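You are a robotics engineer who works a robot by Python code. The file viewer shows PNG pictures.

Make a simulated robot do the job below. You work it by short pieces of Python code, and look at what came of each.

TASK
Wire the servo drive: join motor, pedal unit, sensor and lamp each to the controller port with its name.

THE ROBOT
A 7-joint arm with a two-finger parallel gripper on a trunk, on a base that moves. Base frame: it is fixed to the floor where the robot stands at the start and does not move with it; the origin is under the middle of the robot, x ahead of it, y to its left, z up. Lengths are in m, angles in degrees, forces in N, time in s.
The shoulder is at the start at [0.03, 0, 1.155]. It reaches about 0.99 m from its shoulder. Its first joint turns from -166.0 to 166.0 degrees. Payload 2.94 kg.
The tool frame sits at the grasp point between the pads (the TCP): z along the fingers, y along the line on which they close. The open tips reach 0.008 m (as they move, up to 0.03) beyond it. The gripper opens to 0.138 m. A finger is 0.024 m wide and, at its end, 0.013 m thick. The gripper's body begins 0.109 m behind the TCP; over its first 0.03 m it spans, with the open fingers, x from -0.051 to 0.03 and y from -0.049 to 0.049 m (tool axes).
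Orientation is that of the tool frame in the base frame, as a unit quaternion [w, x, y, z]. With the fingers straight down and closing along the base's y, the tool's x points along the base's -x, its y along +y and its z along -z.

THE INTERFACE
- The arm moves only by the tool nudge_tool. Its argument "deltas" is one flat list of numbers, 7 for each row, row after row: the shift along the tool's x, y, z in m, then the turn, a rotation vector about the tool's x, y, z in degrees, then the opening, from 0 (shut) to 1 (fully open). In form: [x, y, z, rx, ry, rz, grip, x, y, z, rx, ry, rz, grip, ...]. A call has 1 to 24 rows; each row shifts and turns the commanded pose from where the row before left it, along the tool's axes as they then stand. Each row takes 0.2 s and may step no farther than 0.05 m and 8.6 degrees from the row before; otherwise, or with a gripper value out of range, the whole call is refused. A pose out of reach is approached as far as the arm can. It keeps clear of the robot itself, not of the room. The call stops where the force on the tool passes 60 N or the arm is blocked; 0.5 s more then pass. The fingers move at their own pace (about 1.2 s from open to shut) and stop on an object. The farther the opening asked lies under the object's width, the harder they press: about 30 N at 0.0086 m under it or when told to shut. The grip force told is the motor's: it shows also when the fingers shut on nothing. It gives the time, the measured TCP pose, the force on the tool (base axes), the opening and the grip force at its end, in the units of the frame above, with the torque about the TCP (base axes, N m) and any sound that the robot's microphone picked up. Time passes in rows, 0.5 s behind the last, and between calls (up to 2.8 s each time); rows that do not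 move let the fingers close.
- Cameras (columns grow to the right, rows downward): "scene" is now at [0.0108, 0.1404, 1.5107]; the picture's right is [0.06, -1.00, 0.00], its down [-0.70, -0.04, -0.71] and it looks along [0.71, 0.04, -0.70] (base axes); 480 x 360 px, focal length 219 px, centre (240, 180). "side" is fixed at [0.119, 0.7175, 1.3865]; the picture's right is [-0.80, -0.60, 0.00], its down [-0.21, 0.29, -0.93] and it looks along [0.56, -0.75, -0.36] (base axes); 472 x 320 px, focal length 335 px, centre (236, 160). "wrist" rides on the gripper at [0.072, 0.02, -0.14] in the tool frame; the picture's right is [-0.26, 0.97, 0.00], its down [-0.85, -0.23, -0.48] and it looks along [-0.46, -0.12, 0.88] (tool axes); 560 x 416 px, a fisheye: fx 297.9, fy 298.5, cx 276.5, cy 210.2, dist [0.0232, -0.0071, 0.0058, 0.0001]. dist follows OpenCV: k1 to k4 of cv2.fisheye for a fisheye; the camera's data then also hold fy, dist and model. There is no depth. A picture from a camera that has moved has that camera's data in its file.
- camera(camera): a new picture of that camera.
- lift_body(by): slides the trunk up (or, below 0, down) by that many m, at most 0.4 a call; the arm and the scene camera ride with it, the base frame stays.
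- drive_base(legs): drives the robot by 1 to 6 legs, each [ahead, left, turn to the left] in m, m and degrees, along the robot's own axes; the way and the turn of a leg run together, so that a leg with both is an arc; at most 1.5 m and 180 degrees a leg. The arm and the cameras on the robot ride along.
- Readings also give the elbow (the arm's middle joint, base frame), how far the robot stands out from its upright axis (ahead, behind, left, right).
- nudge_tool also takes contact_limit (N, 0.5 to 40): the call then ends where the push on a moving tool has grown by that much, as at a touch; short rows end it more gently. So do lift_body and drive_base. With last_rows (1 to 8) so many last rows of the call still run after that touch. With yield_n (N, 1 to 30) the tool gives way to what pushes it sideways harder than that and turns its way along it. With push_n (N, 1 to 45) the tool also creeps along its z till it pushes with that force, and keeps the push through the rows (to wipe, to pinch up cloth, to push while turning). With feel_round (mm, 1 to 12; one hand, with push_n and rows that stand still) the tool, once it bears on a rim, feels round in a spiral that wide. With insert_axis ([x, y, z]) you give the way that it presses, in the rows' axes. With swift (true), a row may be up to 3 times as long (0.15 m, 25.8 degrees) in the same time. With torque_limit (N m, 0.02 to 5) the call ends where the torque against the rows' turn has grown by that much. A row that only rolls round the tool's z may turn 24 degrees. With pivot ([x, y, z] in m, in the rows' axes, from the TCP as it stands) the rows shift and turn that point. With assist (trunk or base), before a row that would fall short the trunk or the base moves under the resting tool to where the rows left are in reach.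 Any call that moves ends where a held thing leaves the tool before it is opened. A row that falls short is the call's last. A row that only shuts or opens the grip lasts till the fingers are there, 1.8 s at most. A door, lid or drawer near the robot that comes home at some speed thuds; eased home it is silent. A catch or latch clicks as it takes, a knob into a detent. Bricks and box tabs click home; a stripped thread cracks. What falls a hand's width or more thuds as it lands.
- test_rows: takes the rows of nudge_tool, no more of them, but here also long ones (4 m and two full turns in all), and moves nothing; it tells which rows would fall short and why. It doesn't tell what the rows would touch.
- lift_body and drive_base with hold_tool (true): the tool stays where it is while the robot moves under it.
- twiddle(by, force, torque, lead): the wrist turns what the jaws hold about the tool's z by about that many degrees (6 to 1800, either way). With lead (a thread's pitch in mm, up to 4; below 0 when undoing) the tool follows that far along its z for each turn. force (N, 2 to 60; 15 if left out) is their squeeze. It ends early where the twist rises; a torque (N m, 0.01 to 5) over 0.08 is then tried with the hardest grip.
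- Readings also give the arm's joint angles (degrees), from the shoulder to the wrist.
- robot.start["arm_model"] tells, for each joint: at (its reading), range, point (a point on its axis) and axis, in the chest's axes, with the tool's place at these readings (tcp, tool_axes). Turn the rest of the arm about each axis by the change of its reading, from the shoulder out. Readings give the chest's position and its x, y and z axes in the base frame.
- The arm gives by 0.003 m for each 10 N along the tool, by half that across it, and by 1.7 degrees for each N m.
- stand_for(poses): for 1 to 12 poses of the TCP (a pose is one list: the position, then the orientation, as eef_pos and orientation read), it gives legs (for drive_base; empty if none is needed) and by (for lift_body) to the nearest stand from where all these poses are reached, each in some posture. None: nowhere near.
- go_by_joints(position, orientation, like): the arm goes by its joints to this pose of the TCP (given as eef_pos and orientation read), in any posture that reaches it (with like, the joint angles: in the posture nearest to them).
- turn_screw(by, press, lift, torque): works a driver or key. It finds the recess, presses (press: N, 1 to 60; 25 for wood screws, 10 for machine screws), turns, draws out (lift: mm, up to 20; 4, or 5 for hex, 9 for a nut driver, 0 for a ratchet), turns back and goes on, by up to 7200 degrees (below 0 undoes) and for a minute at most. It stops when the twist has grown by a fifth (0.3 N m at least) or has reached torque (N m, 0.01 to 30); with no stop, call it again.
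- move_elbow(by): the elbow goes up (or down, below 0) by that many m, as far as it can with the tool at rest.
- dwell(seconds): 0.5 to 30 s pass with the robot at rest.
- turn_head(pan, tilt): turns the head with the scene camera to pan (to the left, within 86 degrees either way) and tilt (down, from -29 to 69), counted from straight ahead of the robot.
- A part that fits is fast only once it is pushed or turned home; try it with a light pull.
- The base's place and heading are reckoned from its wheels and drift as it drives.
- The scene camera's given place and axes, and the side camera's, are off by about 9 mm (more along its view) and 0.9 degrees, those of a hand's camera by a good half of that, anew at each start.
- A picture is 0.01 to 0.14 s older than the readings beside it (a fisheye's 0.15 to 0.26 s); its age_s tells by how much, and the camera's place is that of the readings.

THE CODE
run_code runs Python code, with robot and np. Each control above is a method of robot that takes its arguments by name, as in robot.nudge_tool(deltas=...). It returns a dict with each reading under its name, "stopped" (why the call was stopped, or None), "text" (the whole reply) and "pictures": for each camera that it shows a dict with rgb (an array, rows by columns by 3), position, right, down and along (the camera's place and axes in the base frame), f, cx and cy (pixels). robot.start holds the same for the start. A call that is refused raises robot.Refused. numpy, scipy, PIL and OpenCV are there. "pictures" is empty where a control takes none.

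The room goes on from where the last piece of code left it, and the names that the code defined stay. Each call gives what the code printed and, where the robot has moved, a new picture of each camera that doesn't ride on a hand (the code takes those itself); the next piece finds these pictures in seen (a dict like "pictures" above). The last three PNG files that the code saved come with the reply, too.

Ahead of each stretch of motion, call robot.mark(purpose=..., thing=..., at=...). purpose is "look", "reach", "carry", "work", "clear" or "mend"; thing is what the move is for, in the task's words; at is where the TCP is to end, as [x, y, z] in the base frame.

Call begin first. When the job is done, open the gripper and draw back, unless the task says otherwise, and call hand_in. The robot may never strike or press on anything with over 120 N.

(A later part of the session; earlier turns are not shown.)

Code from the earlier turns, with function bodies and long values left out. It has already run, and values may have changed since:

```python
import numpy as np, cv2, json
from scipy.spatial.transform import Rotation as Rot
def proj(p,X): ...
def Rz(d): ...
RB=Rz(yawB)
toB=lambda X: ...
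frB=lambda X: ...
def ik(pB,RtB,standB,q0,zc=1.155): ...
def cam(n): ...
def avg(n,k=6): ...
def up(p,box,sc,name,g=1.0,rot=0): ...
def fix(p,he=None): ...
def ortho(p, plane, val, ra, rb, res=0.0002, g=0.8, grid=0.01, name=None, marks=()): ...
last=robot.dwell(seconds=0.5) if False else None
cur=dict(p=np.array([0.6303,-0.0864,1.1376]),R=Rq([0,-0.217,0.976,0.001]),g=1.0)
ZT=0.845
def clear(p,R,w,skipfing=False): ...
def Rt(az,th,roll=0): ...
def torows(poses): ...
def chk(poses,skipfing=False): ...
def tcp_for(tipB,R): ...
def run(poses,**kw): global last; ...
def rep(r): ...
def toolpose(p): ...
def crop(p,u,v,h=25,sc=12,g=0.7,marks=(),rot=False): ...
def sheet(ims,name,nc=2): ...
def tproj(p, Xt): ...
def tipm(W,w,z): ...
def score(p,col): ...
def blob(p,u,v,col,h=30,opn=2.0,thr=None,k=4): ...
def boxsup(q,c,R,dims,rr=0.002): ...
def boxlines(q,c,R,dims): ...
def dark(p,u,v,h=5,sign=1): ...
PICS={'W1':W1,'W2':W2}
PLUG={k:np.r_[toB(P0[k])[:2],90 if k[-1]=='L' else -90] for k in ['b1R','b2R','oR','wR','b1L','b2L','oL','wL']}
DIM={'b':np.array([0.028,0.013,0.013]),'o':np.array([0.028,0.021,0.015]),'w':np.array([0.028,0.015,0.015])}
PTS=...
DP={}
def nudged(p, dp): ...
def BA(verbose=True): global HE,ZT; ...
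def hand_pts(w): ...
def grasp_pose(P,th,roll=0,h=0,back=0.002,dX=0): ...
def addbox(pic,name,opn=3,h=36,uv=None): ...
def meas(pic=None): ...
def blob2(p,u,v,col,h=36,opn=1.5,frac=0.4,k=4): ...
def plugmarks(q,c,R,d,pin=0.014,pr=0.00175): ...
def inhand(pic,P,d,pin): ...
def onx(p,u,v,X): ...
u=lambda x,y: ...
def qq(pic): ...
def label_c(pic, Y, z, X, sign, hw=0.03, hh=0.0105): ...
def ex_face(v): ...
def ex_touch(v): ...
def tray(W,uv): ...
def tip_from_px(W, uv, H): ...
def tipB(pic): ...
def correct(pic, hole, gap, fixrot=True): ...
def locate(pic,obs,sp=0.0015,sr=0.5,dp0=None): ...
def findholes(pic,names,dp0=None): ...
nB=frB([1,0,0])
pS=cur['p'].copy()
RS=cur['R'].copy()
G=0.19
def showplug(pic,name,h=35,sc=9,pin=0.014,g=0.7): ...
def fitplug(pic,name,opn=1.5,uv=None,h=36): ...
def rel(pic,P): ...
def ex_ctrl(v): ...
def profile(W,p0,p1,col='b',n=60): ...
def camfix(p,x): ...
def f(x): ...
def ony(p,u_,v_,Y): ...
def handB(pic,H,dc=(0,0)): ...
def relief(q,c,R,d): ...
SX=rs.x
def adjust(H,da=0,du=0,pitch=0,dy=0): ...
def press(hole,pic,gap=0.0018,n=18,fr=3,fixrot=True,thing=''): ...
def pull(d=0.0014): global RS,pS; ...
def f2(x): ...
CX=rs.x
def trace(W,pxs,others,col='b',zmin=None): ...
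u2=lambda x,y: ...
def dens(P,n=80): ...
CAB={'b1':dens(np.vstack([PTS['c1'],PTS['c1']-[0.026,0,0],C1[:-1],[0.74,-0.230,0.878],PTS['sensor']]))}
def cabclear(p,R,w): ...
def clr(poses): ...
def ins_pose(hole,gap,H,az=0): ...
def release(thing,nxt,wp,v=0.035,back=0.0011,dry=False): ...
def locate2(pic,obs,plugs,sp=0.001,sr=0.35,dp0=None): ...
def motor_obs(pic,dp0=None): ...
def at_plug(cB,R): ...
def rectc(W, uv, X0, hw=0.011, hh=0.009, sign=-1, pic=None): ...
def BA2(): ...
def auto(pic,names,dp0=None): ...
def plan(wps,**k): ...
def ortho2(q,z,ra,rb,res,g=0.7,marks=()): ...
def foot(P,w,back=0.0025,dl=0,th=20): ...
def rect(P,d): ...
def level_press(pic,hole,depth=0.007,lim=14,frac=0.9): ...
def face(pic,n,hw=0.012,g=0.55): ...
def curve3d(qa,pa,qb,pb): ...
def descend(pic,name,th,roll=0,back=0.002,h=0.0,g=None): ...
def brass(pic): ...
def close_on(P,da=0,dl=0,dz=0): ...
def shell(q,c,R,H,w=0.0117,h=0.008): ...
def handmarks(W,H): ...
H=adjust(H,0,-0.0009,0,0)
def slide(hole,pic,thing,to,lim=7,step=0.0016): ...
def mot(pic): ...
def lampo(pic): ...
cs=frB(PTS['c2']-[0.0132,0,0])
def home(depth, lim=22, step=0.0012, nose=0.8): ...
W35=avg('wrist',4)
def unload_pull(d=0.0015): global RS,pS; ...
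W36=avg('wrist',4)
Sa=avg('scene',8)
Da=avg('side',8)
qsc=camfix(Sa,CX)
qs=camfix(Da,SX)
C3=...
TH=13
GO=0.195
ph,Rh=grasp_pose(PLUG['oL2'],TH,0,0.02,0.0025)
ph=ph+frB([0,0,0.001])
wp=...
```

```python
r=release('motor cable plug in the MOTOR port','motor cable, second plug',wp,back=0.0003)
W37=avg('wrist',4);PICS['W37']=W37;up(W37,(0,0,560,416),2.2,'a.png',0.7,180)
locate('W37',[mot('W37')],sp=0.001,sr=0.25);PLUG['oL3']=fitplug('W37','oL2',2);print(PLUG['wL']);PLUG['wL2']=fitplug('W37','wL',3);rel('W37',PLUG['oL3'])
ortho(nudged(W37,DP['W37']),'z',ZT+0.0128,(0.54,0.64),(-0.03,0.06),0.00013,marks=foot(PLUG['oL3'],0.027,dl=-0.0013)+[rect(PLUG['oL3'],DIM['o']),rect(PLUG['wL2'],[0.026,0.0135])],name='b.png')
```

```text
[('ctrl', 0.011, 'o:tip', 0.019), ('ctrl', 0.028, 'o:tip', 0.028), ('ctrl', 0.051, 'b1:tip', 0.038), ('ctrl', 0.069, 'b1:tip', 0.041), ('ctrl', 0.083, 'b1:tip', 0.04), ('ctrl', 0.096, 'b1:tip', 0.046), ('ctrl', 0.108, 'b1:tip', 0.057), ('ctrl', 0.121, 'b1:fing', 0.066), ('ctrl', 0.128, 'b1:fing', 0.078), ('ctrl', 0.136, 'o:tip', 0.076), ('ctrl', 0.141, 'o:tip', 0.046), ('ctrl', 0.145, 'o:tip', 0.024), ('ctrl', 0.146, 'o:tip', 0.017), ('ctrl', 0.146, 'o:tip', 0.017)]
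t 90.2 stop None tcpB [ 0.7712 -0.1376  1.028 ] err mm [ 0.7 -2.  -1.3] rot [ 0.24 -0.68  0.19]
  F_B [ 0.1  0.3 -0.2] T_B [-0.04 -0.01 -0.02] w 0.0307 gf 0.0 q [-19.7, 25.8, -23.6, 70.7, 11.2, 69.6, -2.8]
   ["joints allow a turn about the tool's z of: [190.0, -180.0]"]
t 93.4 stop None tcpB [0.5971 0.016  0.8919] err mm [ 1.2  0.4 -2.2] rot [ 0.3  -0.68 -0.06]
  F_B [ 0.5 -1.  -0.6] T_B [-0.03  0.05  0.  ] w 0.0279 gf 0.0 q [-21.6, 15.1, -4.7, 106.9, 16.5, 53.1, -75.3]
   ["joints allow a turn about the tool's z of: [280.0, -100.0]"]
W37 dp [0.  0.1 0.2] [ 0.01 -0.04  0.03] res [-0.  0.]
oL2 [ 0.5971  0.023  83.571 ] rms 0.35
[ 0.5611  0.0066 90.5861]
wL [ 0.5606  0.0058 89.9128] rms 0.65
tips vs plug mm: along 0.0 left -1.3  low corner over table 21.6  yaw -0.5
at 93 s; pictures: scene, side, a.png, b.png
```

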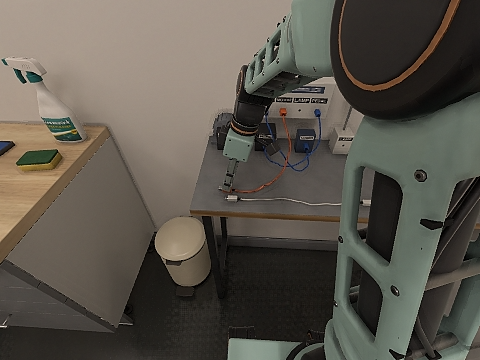

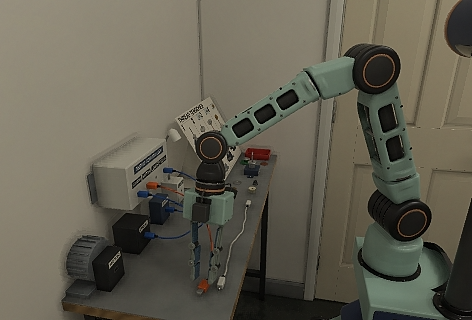

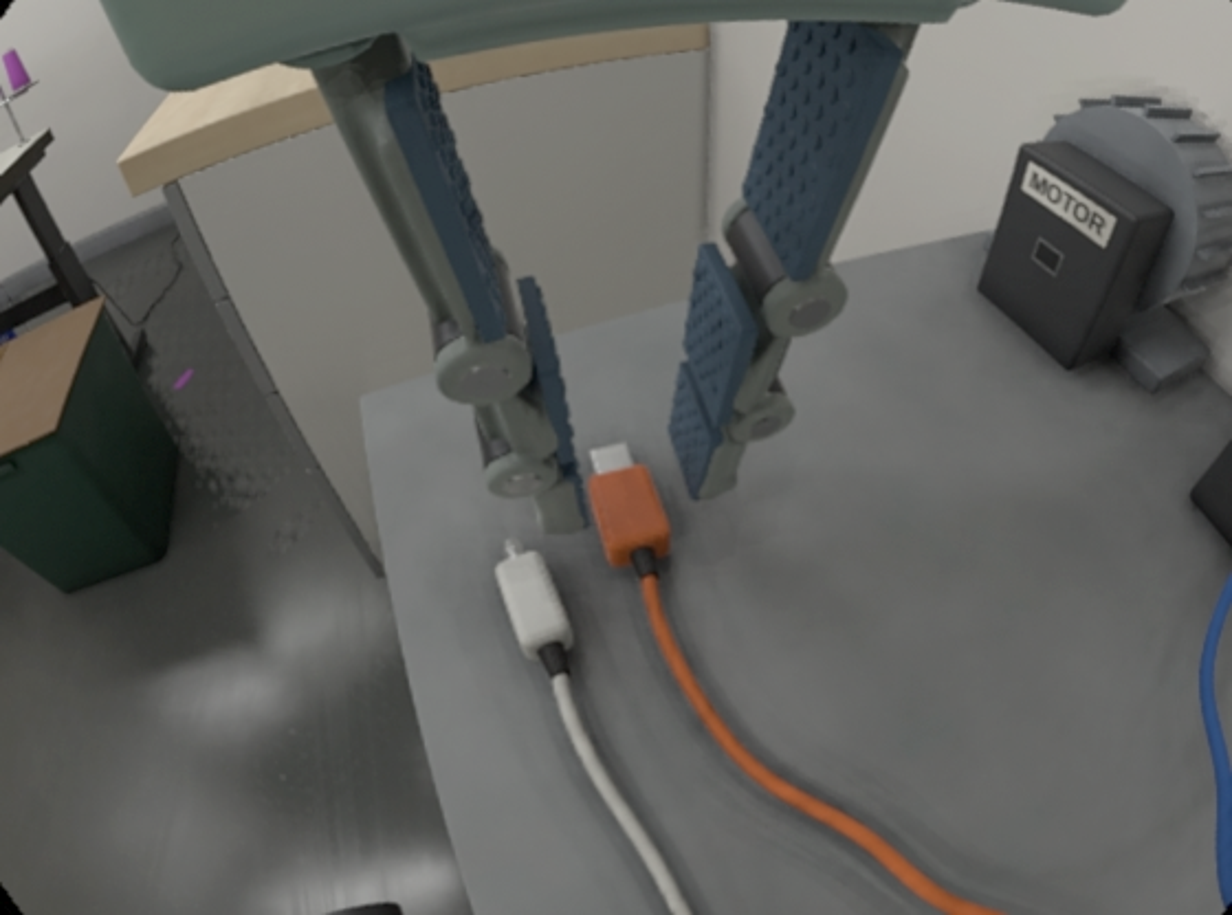

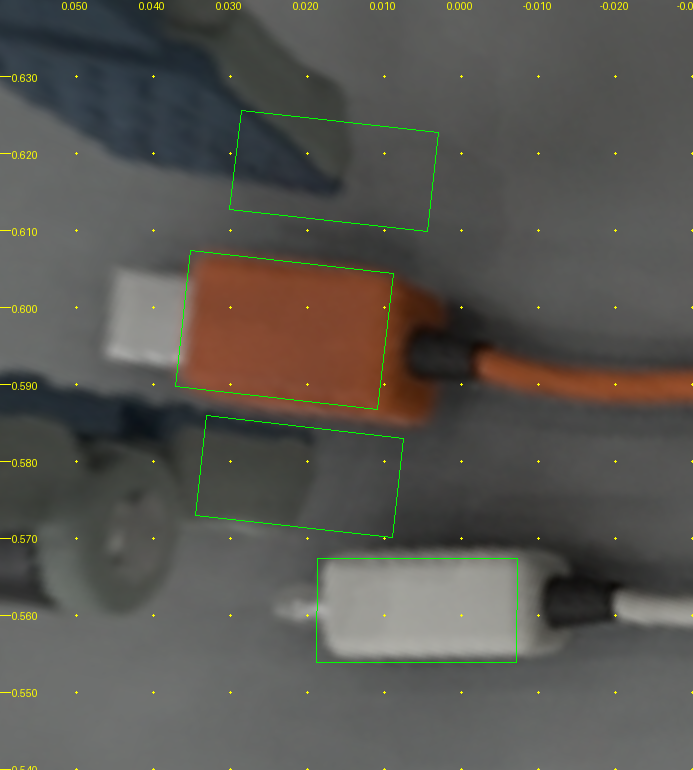

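```python
P=PLUG['oL3'].copy();l=np.array([-np.sin(np.radians(P[2])),np.cos(np.radians(P[2]))]);P[:2]-=0.0017*l;PLUG['tmp']=P
r=descend('W37','tmp',TH,back=0.003,h=-0.0004)
W38=avg('wrist',4);PICS['W38']=W38
locate2('W38',[mot('W38')],['oL3']);rel('W38',PLUG['oL3'])
sheet([showplug('W38','oL3',70,6,pin=0.012)],'d.png',1)
```

```text
off [-1.4 -0.8  0.3] move [  0.4  -2.9 -21.1]
t 94.9 stop None tcpB [0.5975 0.0119 0.8715] err mm [ 1.2 -0.7 -1.5] rot [ 0.02 -0.25  0.05]
  F_B [-0.5  0.2  0.2] T_B [-0.01 -0.03 -0.02] w 0.0279 gf 0.1 q [-21.0, 17.3, -4.4, 107.5, 16.7, 51.7, -76.7]
   ["joints allow a turn about the tool's z of: [280.0, -100.0]"]
W38 dp [-0.4  1.2  0.6] [ 0.09 -0.17 -0.18] rms 0.39
tips vs plug mm: along -3.6 left -1.7  low corner over table 2.3  yaw -0.1
at 95 s; pictures: scene, side, d.png
```

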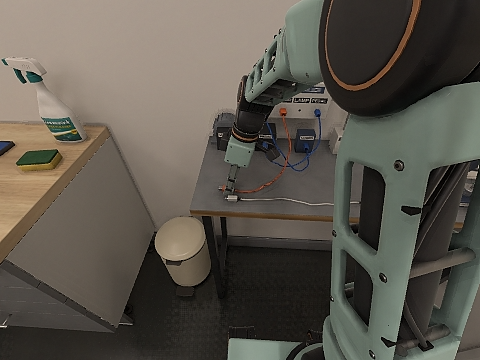

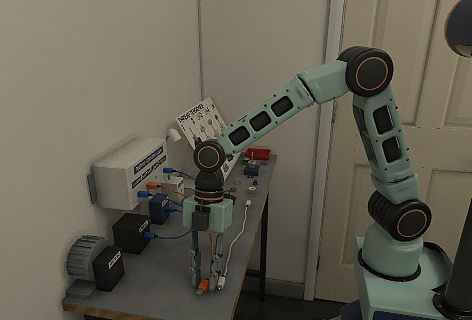

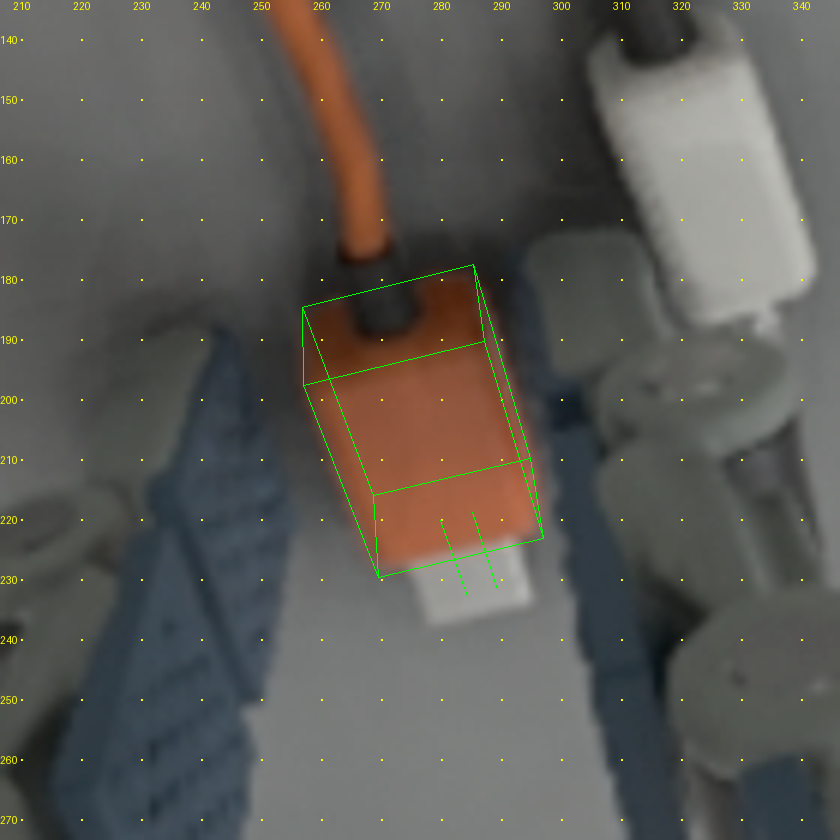

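```python
r=close_on(PLUG['oL3'],0,0.001,-0.001)
assert 0.0175<r['gripper_width']<0.021
W39=avg('wrist',4);PICS['W39']=W39
locate('W39',[mot('W39')],sp=0.001,sr=0.25);rel('W39',PLUG['oL3'])
H=inhand('W39',PLUG['oL3'],DIM['o'],0.012);H['pr']=0.00585
im1=crop(W39,275,212,36,9,g=0.7,marks=handmarks(W39,H))
pI,RI=ins_pose(PTS['motor'],0.008,H);pI=pI+frB([-0.001,0,0.0015])
p0,R0=cur['p'],cur['R'];CO=CAB.pop('o')
Ra=Rt(58,TH);Rb=Rt(18,TH)
wp=[(p0+frB([0.003,0,0.016]),R0,0),(at_plug([0.645,0.042,0.885],Ra),Ra,0),(at_plug([0.72,0.05,0.886],Rb),Rb,0),(pI,RI,0)]
poses=plan(wp,v=0.03);clr(poses)
robot.mark(purpose='carry',thing='motor cable plug to the motor',at=ins_pose(PTS['motor'],0,H)[0].tolist())
r=run(poses)
W40=avg('wrist',4);PICS['W40']=W40
sheet([im1,crop(W40,277,220,36,9,g=0.6,marks=handmarks(W40,H)+[(l,(255,0,0)) for l in boxlines(fix(W40),frB(PTS['motor']),RB,[0,0.0128,0.009])])],'a.png');up(W40,(0,0,560,416),2.2,'b.png',0.7,180)
```

```text
t 96.2 stop None tcpB [0.5957 0.0136 0.8705] err mm [ 0.3  0.9 -1.5] rot [-0.08 -0.3   0.05]
  F_B [ 0.2 -0.7  0.7] T_B [-0.03 -0.03 -0.01] w 0.0191 gf 29.8 q [-21.0, 17.1, -4.4, 107.8, 16.7, 51.5, -76.7]
   ['mean force: [0.45, -0.23, 1.16]', "joints allow a turn about the tool's z of: [280.0, -100.0]"]
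W39 dp [0.2 0.3 0.7] [ 0.03 -0.16  0.06] res [-0.   0.1]
tips vs plug mm: along -4.3 left -1.6  low corner over table -1.0  yaw 0.1
in hand [-0.0053  0.0016  0.0253] [-0.9758 -0.0014  0.2185]
[('ctrl', 0.141, 'b1:body', 0.07), ('ctrl', 0.136, 'b1:body', 0.07), ('ctrl', 0.128, 'b1:body', 0.071), ('ctrl', 0.119, 'b1:body', 0.072), ('ctrl', 0.112, 'b1:body', 0.072), ('motor', 0.104, 'b1:body', 0.072), ('motor', 0.092, 'b1:body', 0.073), ('motor', 0.081, 'b1:body', 0.074), ('motor', 0.069, 'b1:body', 0.075), ('motor', 0.056, 'b1:body', 0.076), ('motor', 0.041, 'b1:body', 0.074), ('motor', 0.03, 'b1:body', 0.073), ('motor', 0.025, 'b1:body', 0.073), ('motor', 0.025, 'b1:body', 0.073)]
t 99.2 stop None tcpB [0.7508 0.0494 0.9058] err mm [0.1 1.6 0.5] rot [-0.05 -0.31  0.1 ]
  F_B [-1.1  0.2 -0.1] T_B [-0.04  0.01  0.02] w 0.0191 gf 29.7 q [-38.9, 35.9, -24.8, 75.4, 11.5, 59.3, 15.1]
   ["joints allow a turn about the tool's z of: [180.0, -210.0]"]
at 99 s; pictures: scene, side, a.png, b.png
```

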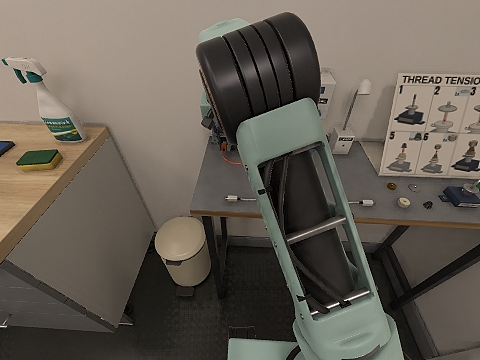

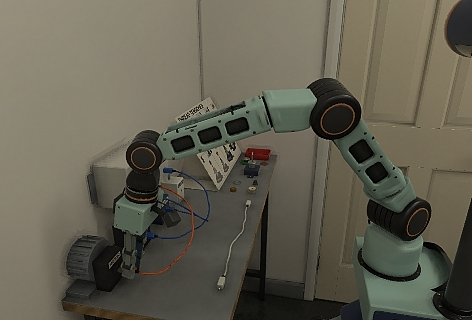

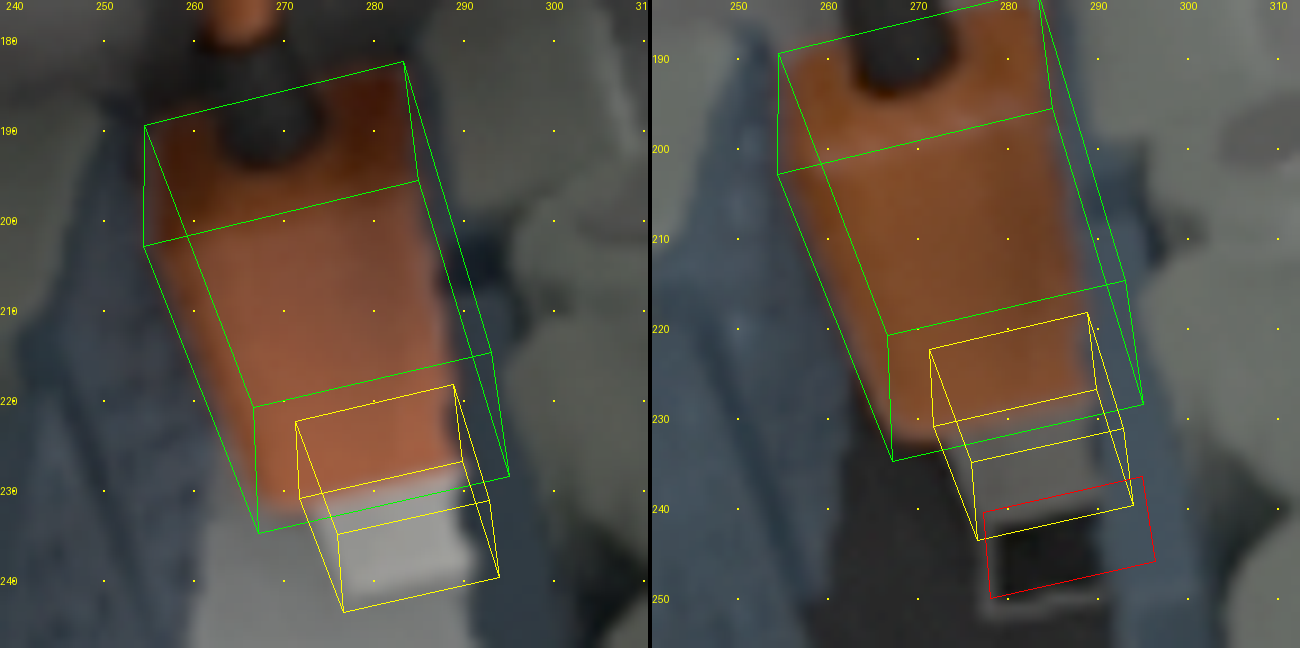

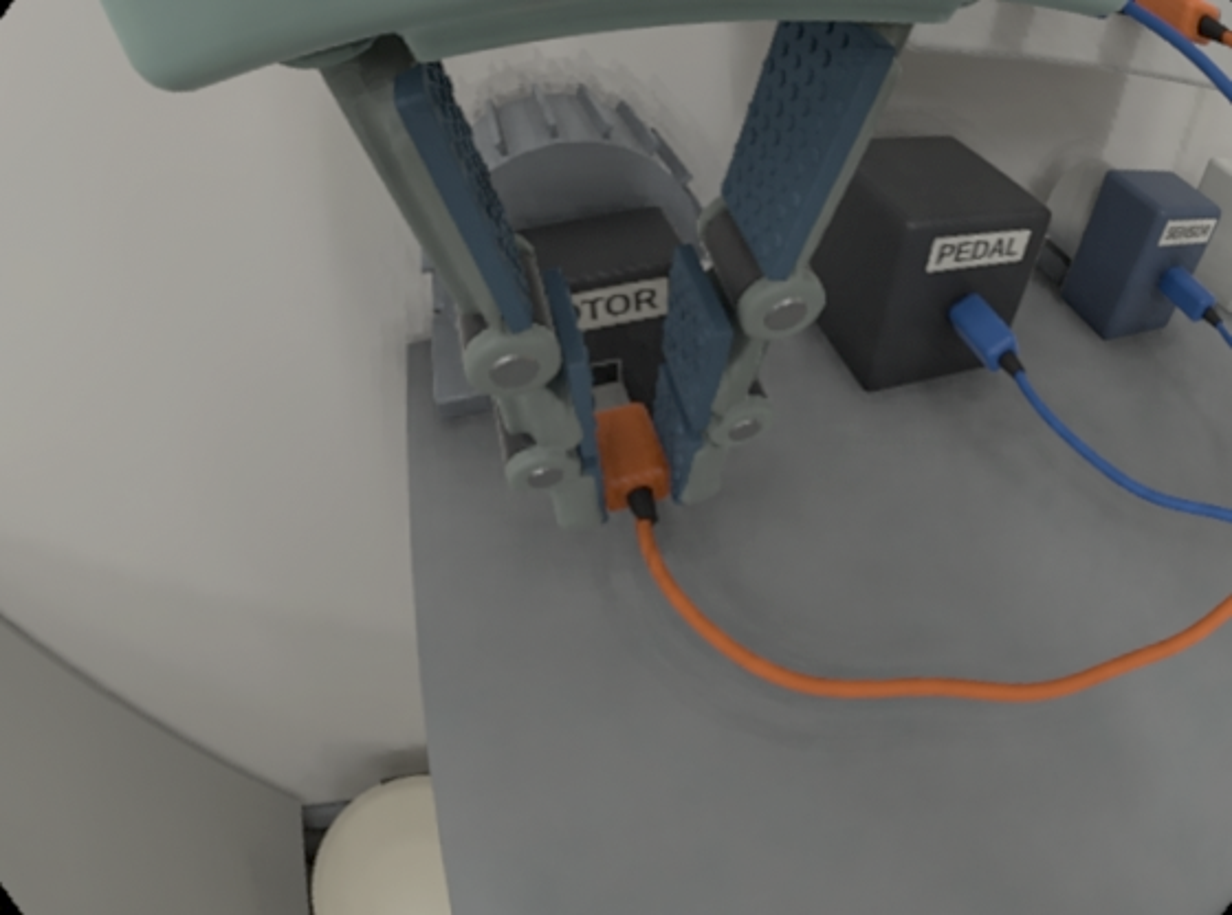

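```python
H=adjust(H,0,-0.0014,0,0)
PTS['mTR']=PTS['motor']+[0,-0.0069,0.005];DP['W40']=np.zeros(6)
o40=[('mTR',np.array([277.7,251.5])),('Lpedal',label_c('W40',PTS['Lpedal'][1],PTS['Lpedal'][2],PTS['Lpedal'][0],1))]
locate('W40',o40,sp=0.001,sr=0.25);print(tipB('W40'),PTS['motor'])
sheet([crop(W40,280,242,16,20,g=0.6,marks=handmarks(W40,H)+[(l,(255,0,0)) for l in boxlines(qq('W40'),frB(PTS['motor']),RB,[0,0.0138,0.010])])],'d.png',1)
assert np.linalg.norm(tipB('W40')[0][1:]-PTS['motor'][1:])<0.004
r=slide(PTS['motor'],'W40','motor cable plug into the motor',0.013)
W41=avg('wrist',4);PICS['W41']=W41;DP['W41']=np.zeros(6)
locate('W41',[('Lpedal',label_c('W41',PTS['Lpedal'][1],PTS['Lpedal'][2],PTS['Lpedal'][0],1))],sp=0.001,sr=0.25);print(tipB('W41'))
sheet([crop(W41,277,225,30,12,g=0.6,marks=[(l,(255,0,0)) for l in boxlines(qq('W41'),frB(PTS['motor']),RB,[0,0.0138,0.010])])],'e.png',1)
```

```text
W40 label [-0.115  -0.068   0.8991  0.9126] size 0.047 0.0135
W40 dp [-0.6 -0.  -0.1] [-0.2   0.03  0.09] res [-0.  -0.2 -0.   0.2]
(array([0.7862, 0.0484, 0.8815]), array([1.    , 0.0026, 0.0075])) [0.7957 0.0478 0.8802]
move tip mm [ 6.5 -0.6 -1.2] rot [ 0.15  0.43 -0.15]
t 101.7 stop stopped in row 10: the force on the tool changed by as much as was asked; the commanded pose now lies on the row's line, as far along as the tool got tcpB [0.7658 0.0479 0.9039] err mm [0. 0. 0.] rot [0. 0. 0.]
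  F_B [ 0.2  0.6 -1. ] T_B [0.02 0.04 0.05] w 0.0191 gf 29.8 q [-36.8, 38.8, -24.1, 70.5, 12.3, 62.0, 14.6]
   ["joints allow a turn about the tool's z of: [180.0, -210.0]", "stopped in row 10: the force on the tool changed by as much as was asked; the commanded pose now lies on the row's line, as far along as the tool got"]
W41 label [-0.116  -0.0695  0.8991  0.9126] size 0.0465 0.0135
W41 dp [ 0.3  0.3 -0.1] [0.02 0.   0.05] res [0. 0.]
(array([0.8017, 0.0471, 0.8797]), array([ 1.    , -0.0001, -0.0064]))
at 102 s; pictures: scene, side, d.png, e.png
```

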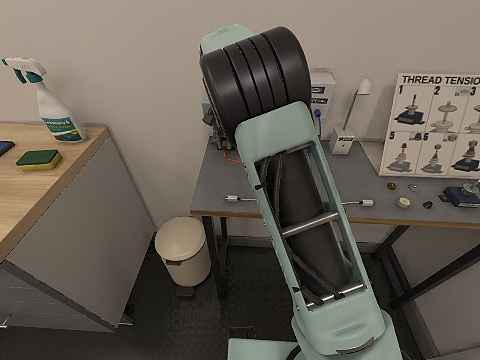

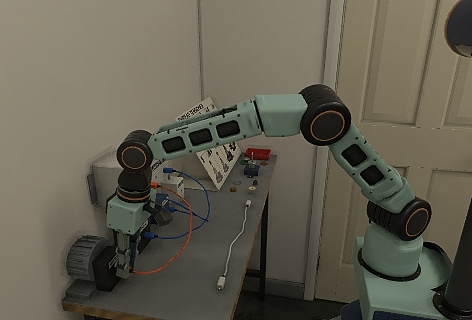

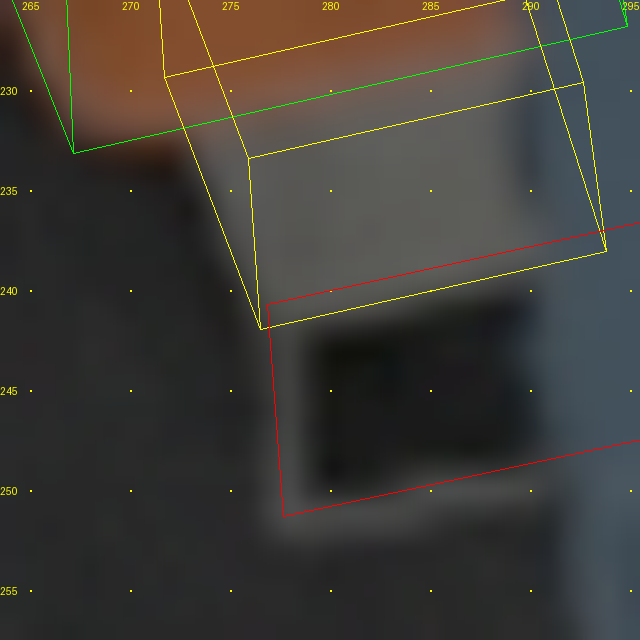

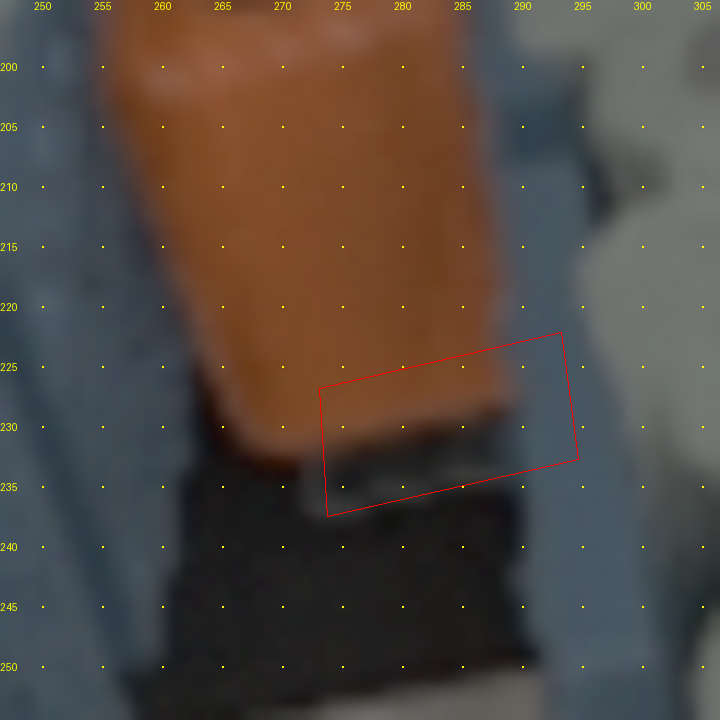

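```python
r=home(0.0145,nose=0.6)
if 'snap' in r['text']:
    if r['stopped']: r=pull(0.0022)
    else: r=unload_pull(0.0018)
W42=avg('wrist',4);PICS['W42']=W42;DP['W42']=np.zeros(6)
locate('W42',[('Lpedal',label_c('W42',PTS['Lpedal'][1],PTS['Lpedal'][2],PTS['Lpedal'][0],1))],sp=0.001,sr=0.25);print(tipB('W42'))
cs=frB(PTS['motor']-[0.0132,0,0]);Sa=avg('scene',8);Da=avg('side',8);qsc=camfix(Sa,CX);qs=camfix(Da,SX)
sheet([crop(W42,275,212,40,9,g=0.6,marks=boxlines(qq('W42'),cs,RB,H['d'])),crop(Da,180,235,72,5,g=0.6)],'a.png');up(W42,(0,0,560,416),2.2,'b.png',0.7,180)
```

```text
t 104.5 stop None tcpB [0.7723 0.0479 0.9046] err mm [-7.7  0.   0.9] rot [ 0.   0.6 -0. ]
  F_B [-17.8  -0.8   1.1] T_B [-0.05  0.31 -0.05] w 0.0191 gf 29.7 q [-35.9, 40.1, -23.8, 68.2, 12.6, 63.0, 14.3]
   ["joints allow a turn about the tool's z of: [180.0, -210.0]", 'heard: snap']
t 105.6 stop None tcpB [0.7719 0.0478 0.9041] err mm [ 1.4 -0.1  0.4] rot [ 0.23 -0.4   0.16]
  F_B [-0.1  2.8 -1.3] T_B [0.07 0.06 0.04] w 0.0191 gf 29.7 q [-36.6, 38.9, -24.0, 70.5, 12.2, 60.9, 14.4]
   ['mean force: [-1.23, 1.47, -0.79]', "joints allow a turn about the tool's z of: [180.0, -210.0]"]
moved mm [-0.3987 -0.1451 -0.5   ]
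W42 label [-0.1155 -0.069   0.8988  0.9123] size 0.0465 0.0135
W42 dp [0.2 0.  0.2] [-0.03 -0.    0.03] res [0. 0.]
(array([0.807 , 0.0475, 0.8798]), array([1.    , 0.0021, 0.0095]))
at 106 s; pictures: scene, side, a.png, b.png
```

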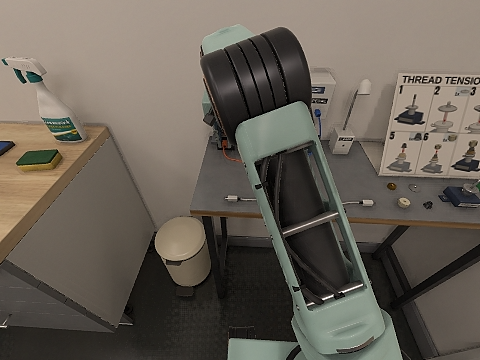

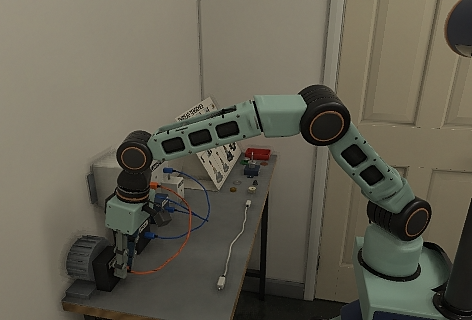

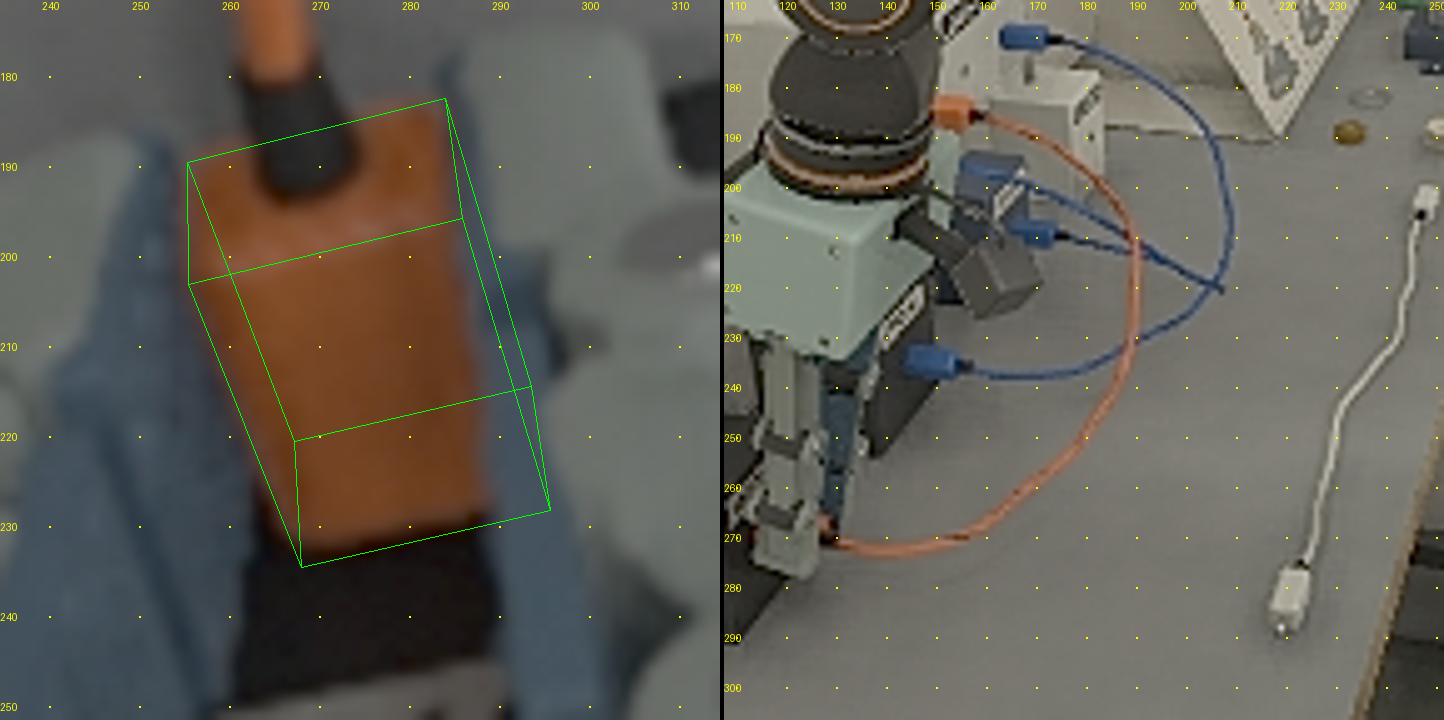

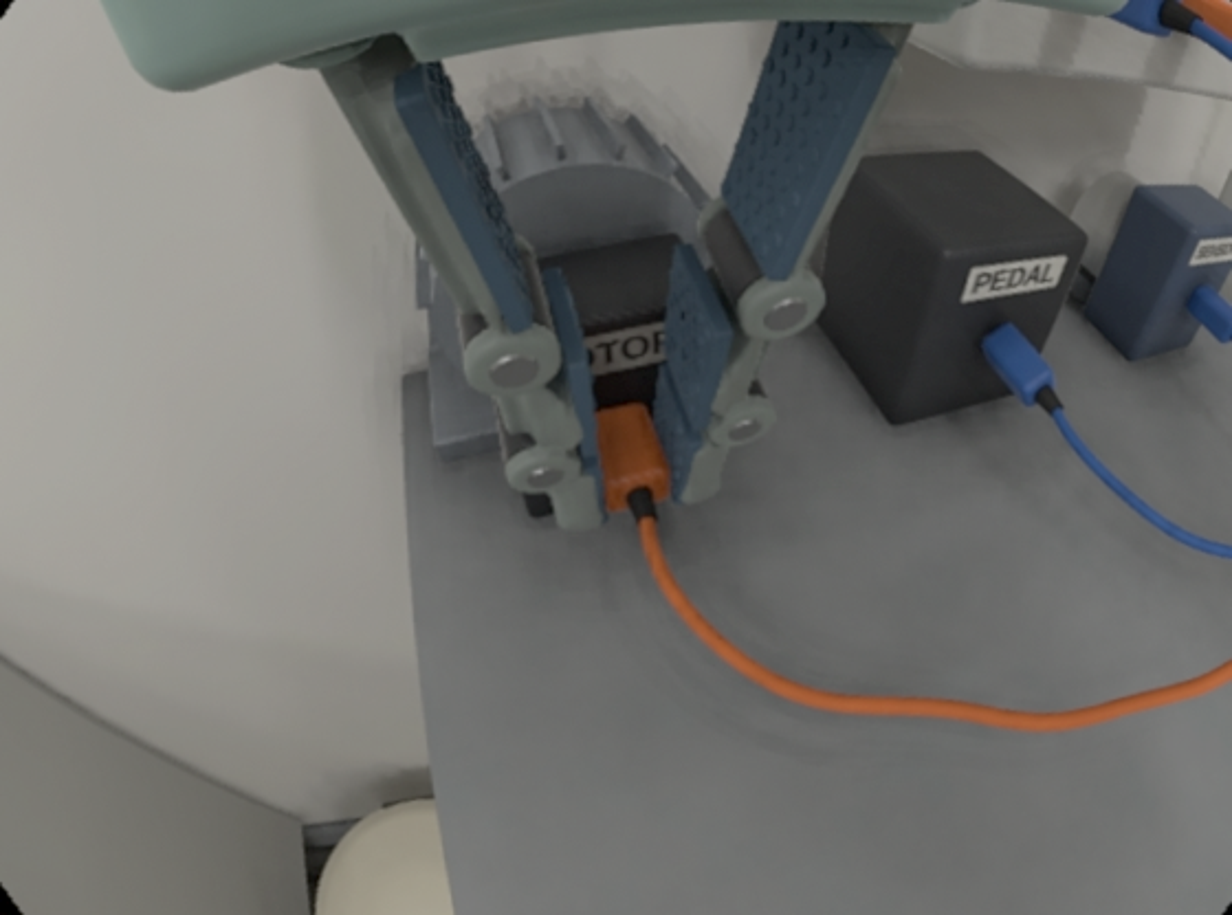

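```python
p=cur['p']-nB*0.0016;x0=np.array(last['eef_pos'])
r=run([(p,RS,0)]*3);print('moved mm',toB(np.array(r['eef_pos'])-x0)*1e3)
C4=trace(qq('W42'),[u2(*t) for t in [(652,560),(700,620),(770,678),(850,705),(950,712),(1050,722),(1150,703),(1225,672)]],[qs],'o');print(C4)
CAB['o']=dens(np.vstack([PTS['motor'],PTS['motor']-[0.03,0,0],C4,[0.685,-0.115,0.955],[0.72,-0.133,0.993],PTS['c2']-[0.03,0,0],PTS['c2']]))
sheet([crop(Da,170,230,60,7,g=0.6,marks=[proj(qs,frB(CAB['o']))])],'a.png',1)
TH=15;DIM['w']=np.array([0.026,0.0113,0.0129])
ph,Rh=grasp_pose(PLUG['wL2'],TH,0,0.02,0.0025);ph=ph+frB([-0.001,0,0.0015])
wp=[(pS+frB([-0.014,0,0.024]),RS,0.225),(frB([0.70,0.05,0.945]),Rt(25,14),0.21),(frB([0.60,0.018,0.93]),Rt(70,TH),G),(ph,Rh,G)]
poses=release('','',wp,dry=True)
```

```text
t 106.3 stop None tcpB [0.7714 0.0484 0.9034] err mm [ 2.5  0.6 -0.3] rot [ 0.21 -0.51  0.16]
  F_B [ 5.6  3.8 -1.9] T_B [0.07 0.   0.07] w 0.0191 gf 30.2 q [-36.7, 38.6, -24.0, 70.9, 12.2, 60.5, 14.3]
   ['mean force: [2.53, 4.73, -2.4]', "joints allow a turn about the tool's z of: [180.0, -210.0]"]
moved mm [-0.4654  0.6584 -0.7   ]
[[ 0.7449  0.0505  0.8848]
 [ 0.728   0.044   0.8817]
 [ 0.7095  0.0339  0.8824]
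 [ 0.6963  0.0217  0.8882]
 [ 0.6856  0.005   0.8947]
 [ 0.6739 -0.0118  0.9   ]
 [ 0.6662 -0.0276  0.9111]
 [ 0.6624 -0.0438  0.9177]]
[('motor', 0.014, 'o:tip', 0.015), ('motor', 0.029, 'o:tip', 0.022), ('motor', 0.043, 'o:tip', 0.027), ('motor', 0.057, 'o:tip', 0.027), ('motor', 0.072, 'o:tip', 0.023), ('motor', 0.087, 'o:tip', 0.02), ('motor', 0.102, 'o:tip', 0.021), ('motor', 0.117, 'o:tip', 0.027), ('motor', 0.133, 'o:fing', 0.034), ('ctrl', 0.144, 'o:fing', 0.038), ('ctrl', 0.155, 'o:fing', 0.046), ('ctrl', 0.166, 'o:fing', 0.056), ('ctrl', 0.173, 'o:prox', 0.06), ('ctrl', 0.177, 'o:prox', 0.061), ('ctrl', 0.177, 'o:prox', 0.061)]
at 106 s; pictures: scene, side, a.png
```

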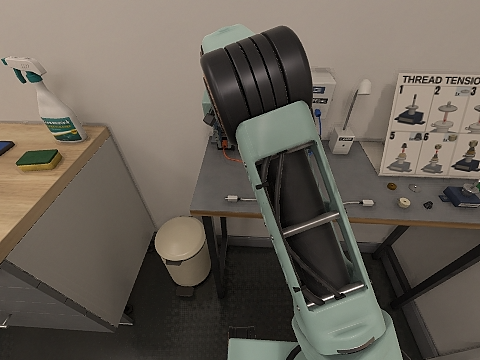

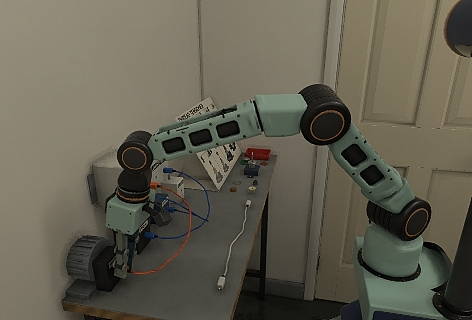

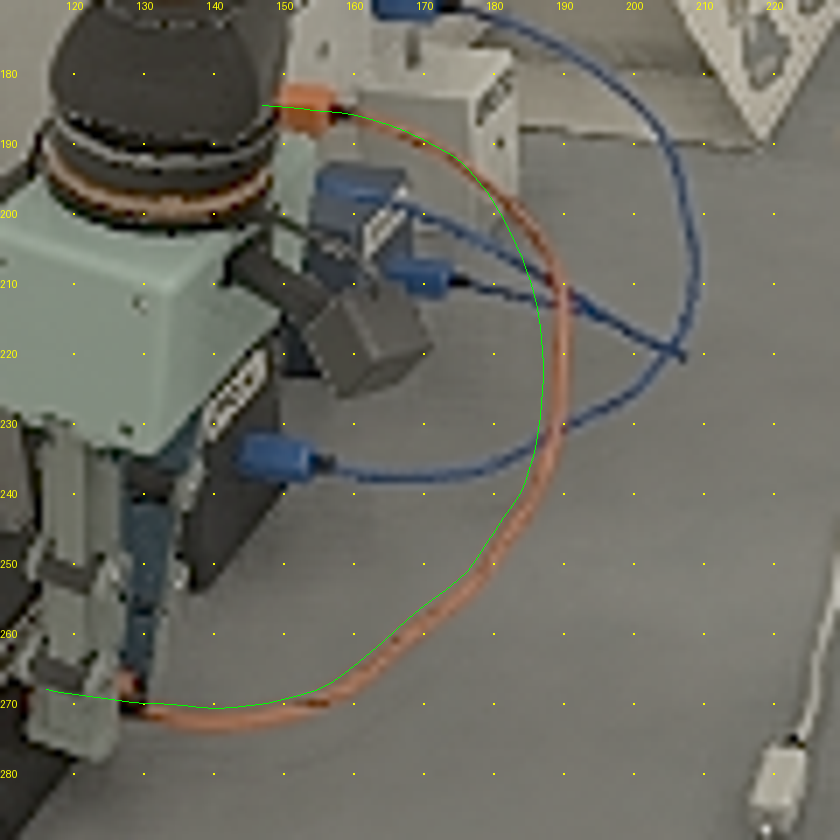

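```python
r=release('motor cable plug in the motor','lamp cable, first plug',wp,back=0.0012)
W43=avg('wrist',4);PICS['W43']=W43;up(W43,(0,0,560,416),2.2,'a.png',0.7,180);DP['W43']=np.zeros(6)
PLUG['wL3']=fitplug('W43','wL2',3);rel('W43',PLUG['wL3'])
P=PLUG['wL3'];c=frB([P[0],P[1],ZT+0.0065])
sheet([crop(W43,*proj(qq('W43'),c),32,10,marks=plugmarks(qq('W43'),c,RB@Rz(P[2]),[0.026,0.013,0.013],0.0095,0.00275)),crop(W43,*proj(qq('W43'),c),32,10,g=1)],'b.png')
```

```text
[('motor', 0.014, 'o:tip', 0.015), ('motor', 0.028, 'o:tip', 0.022), ('motor', 0.043, 'o:tip', 0.027), ('motor', 0.057, 'o:tip', 0.027), ('motor', 0.072, 'o:tip', 0.023), ('motor', 0.087, 'o:tip', 0.02), ('motor', 0.102, 'o:tip', 0.021), ('motor', 0.117, 'o:tip', 0.027), ('motor', 0.133, 'o:fing', 0.034), ('ctrl', 0.144, 'o:fing', 0.038), ('ctrl', 0.155, 'o:fing', 0.046), ('ctrl', 0.166, 'o:fing', 0.056), ('ctrl', 0.173, 'o:prox', 0.06), ('ctrl', 0.177, 'o:prox', 0.061), ('ctrl', 0.177, 'o:prox', 0.061)]
t 107.0 stop None tcpB [0.7715 0.0463 0.9055] err mm [ 0.4 -1.6  1.8] rot [ 0.3  -0.54  0.31]
  F_B [-0.5  0.3  0. ] T_B [-0.02 -0.   -0.03] w 0.0313 gf 0.1 q [-36.5, 38.6, -23.9, 70.8, 12.2, 60.6, 14.0]
   ["joints allow a turn about the tool's z of: [180.0, -210.0]"]
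t 110.3 stop None tcpB [ 0.5592 -0.0036  0.8943] err mm [-0.4  0.7 -0.4] rot [ 0.45 -0.51  0.08]
  F_B [-1.3  0.2  0.1] T_B [-0.01  0.    0.  ] w 0.0268 gf 0.0 q [-19.9, 9.8, -5.8, 114.4, 19.8, 53.2, -87.3]
   ["joints allow a turn about the tool's z of: [270.0, -90.0]"]
wL2 [ 0.5618  0.0065 90.4591] rms 1.13
tips vs plug mm: along -3.5 left 1.4  low corner over table 22.2  yaw -0.5
at 110 s; pictures: scene, side, a.png, b.png
```

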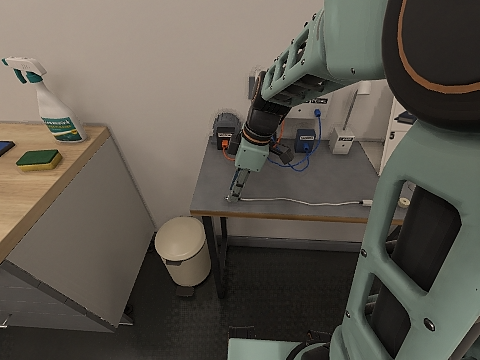

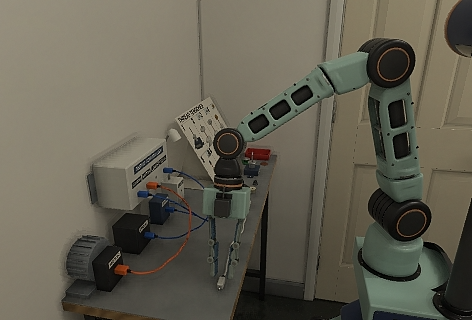

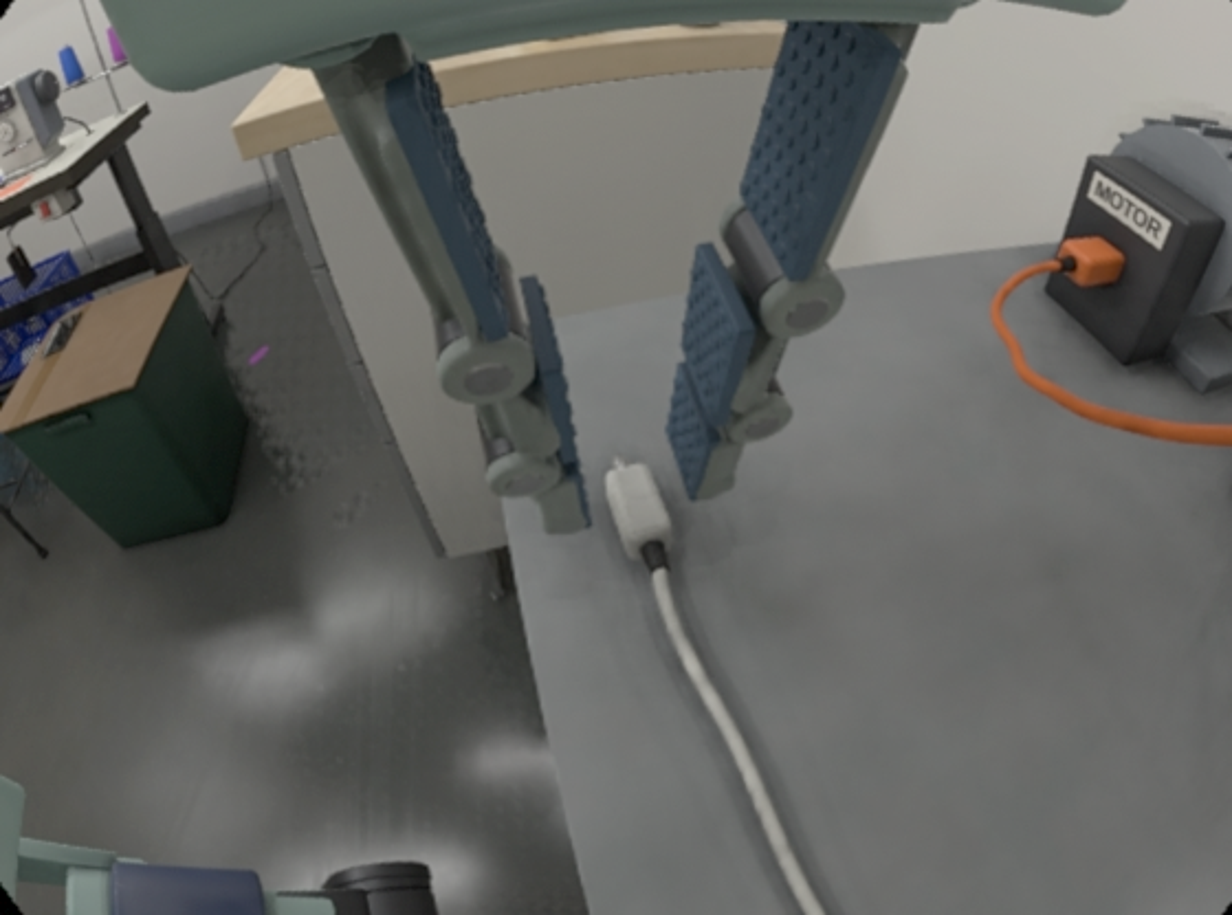

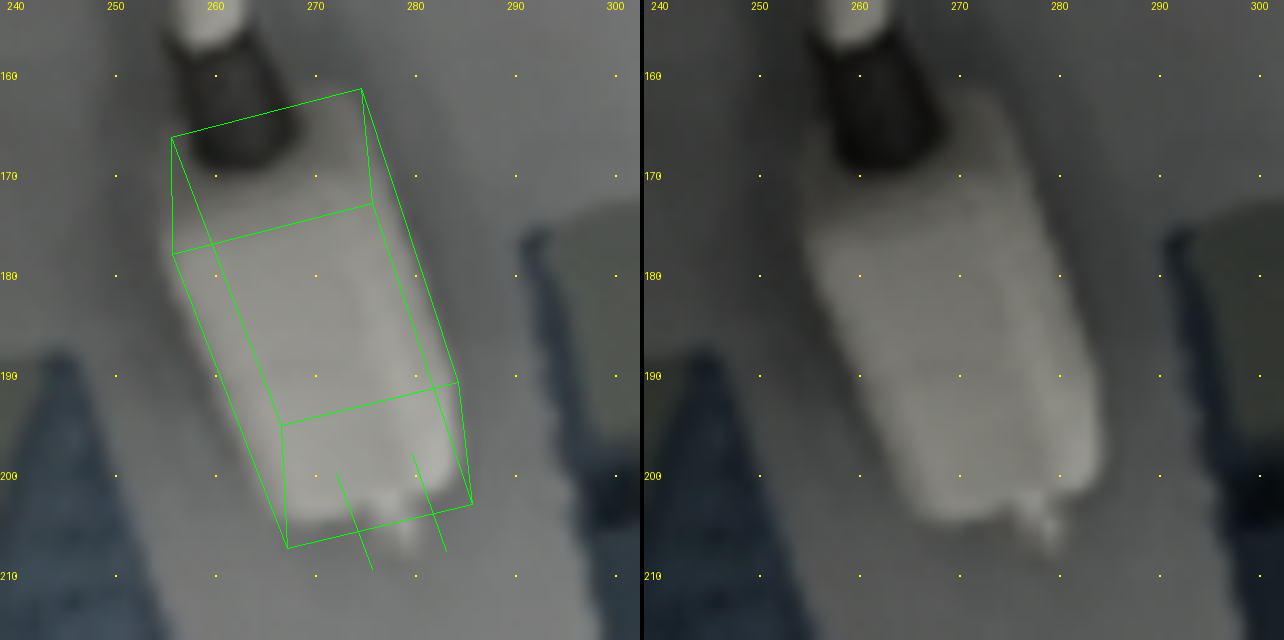

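```python
PLUG['wL3']=np.array([0.5624,0.0053,90.5]);DW=np.array([0.0255,0.013,0.013])
r=descend('W43','wL3',TH,back=0.0028,h=-0.0006)
W44=avg('wrist',4);PICS['W44']=W44;DP['W44']=np.zeros(6);rel('W44',PLUG['wL3'])
P=PLUG['wL3'];c=frB([P[0],P[1],ZT+0.0065])
sheet([crop(W44,*proj(qq('W44'),c),40,9,marks=plugmarks(qq('W44'),c,RB@Rz(P[2]),DW,0.0095,0.00275))],'d.png',1)
```

```text
off [-0.6  0.5  0.3] move [  2.3  -0.3 -21.8]
t 111.9 stop None tcpB [ 0.5612 -0.0044  0.8724] err mm [-0.7  0.1 -0.5] rot [ 0.24 -0.63 -0.08]
  F_B [-0.4  0.5  0.1] T_B [-0.01  0.   -0.02] w 0.0268 gf 0.1 q [-19.6, 12.3, -5.5, 115.0, 20.2, 50.8, -88.6]
   ["joints allow a turn about the tool's z of: [300.0, -90.0]"]
tips vs plug mm: along -2.2 left 0.1  low corner over table 0.3  yaw -0.1
at 112 s; pictures: scene, side, d.png
```

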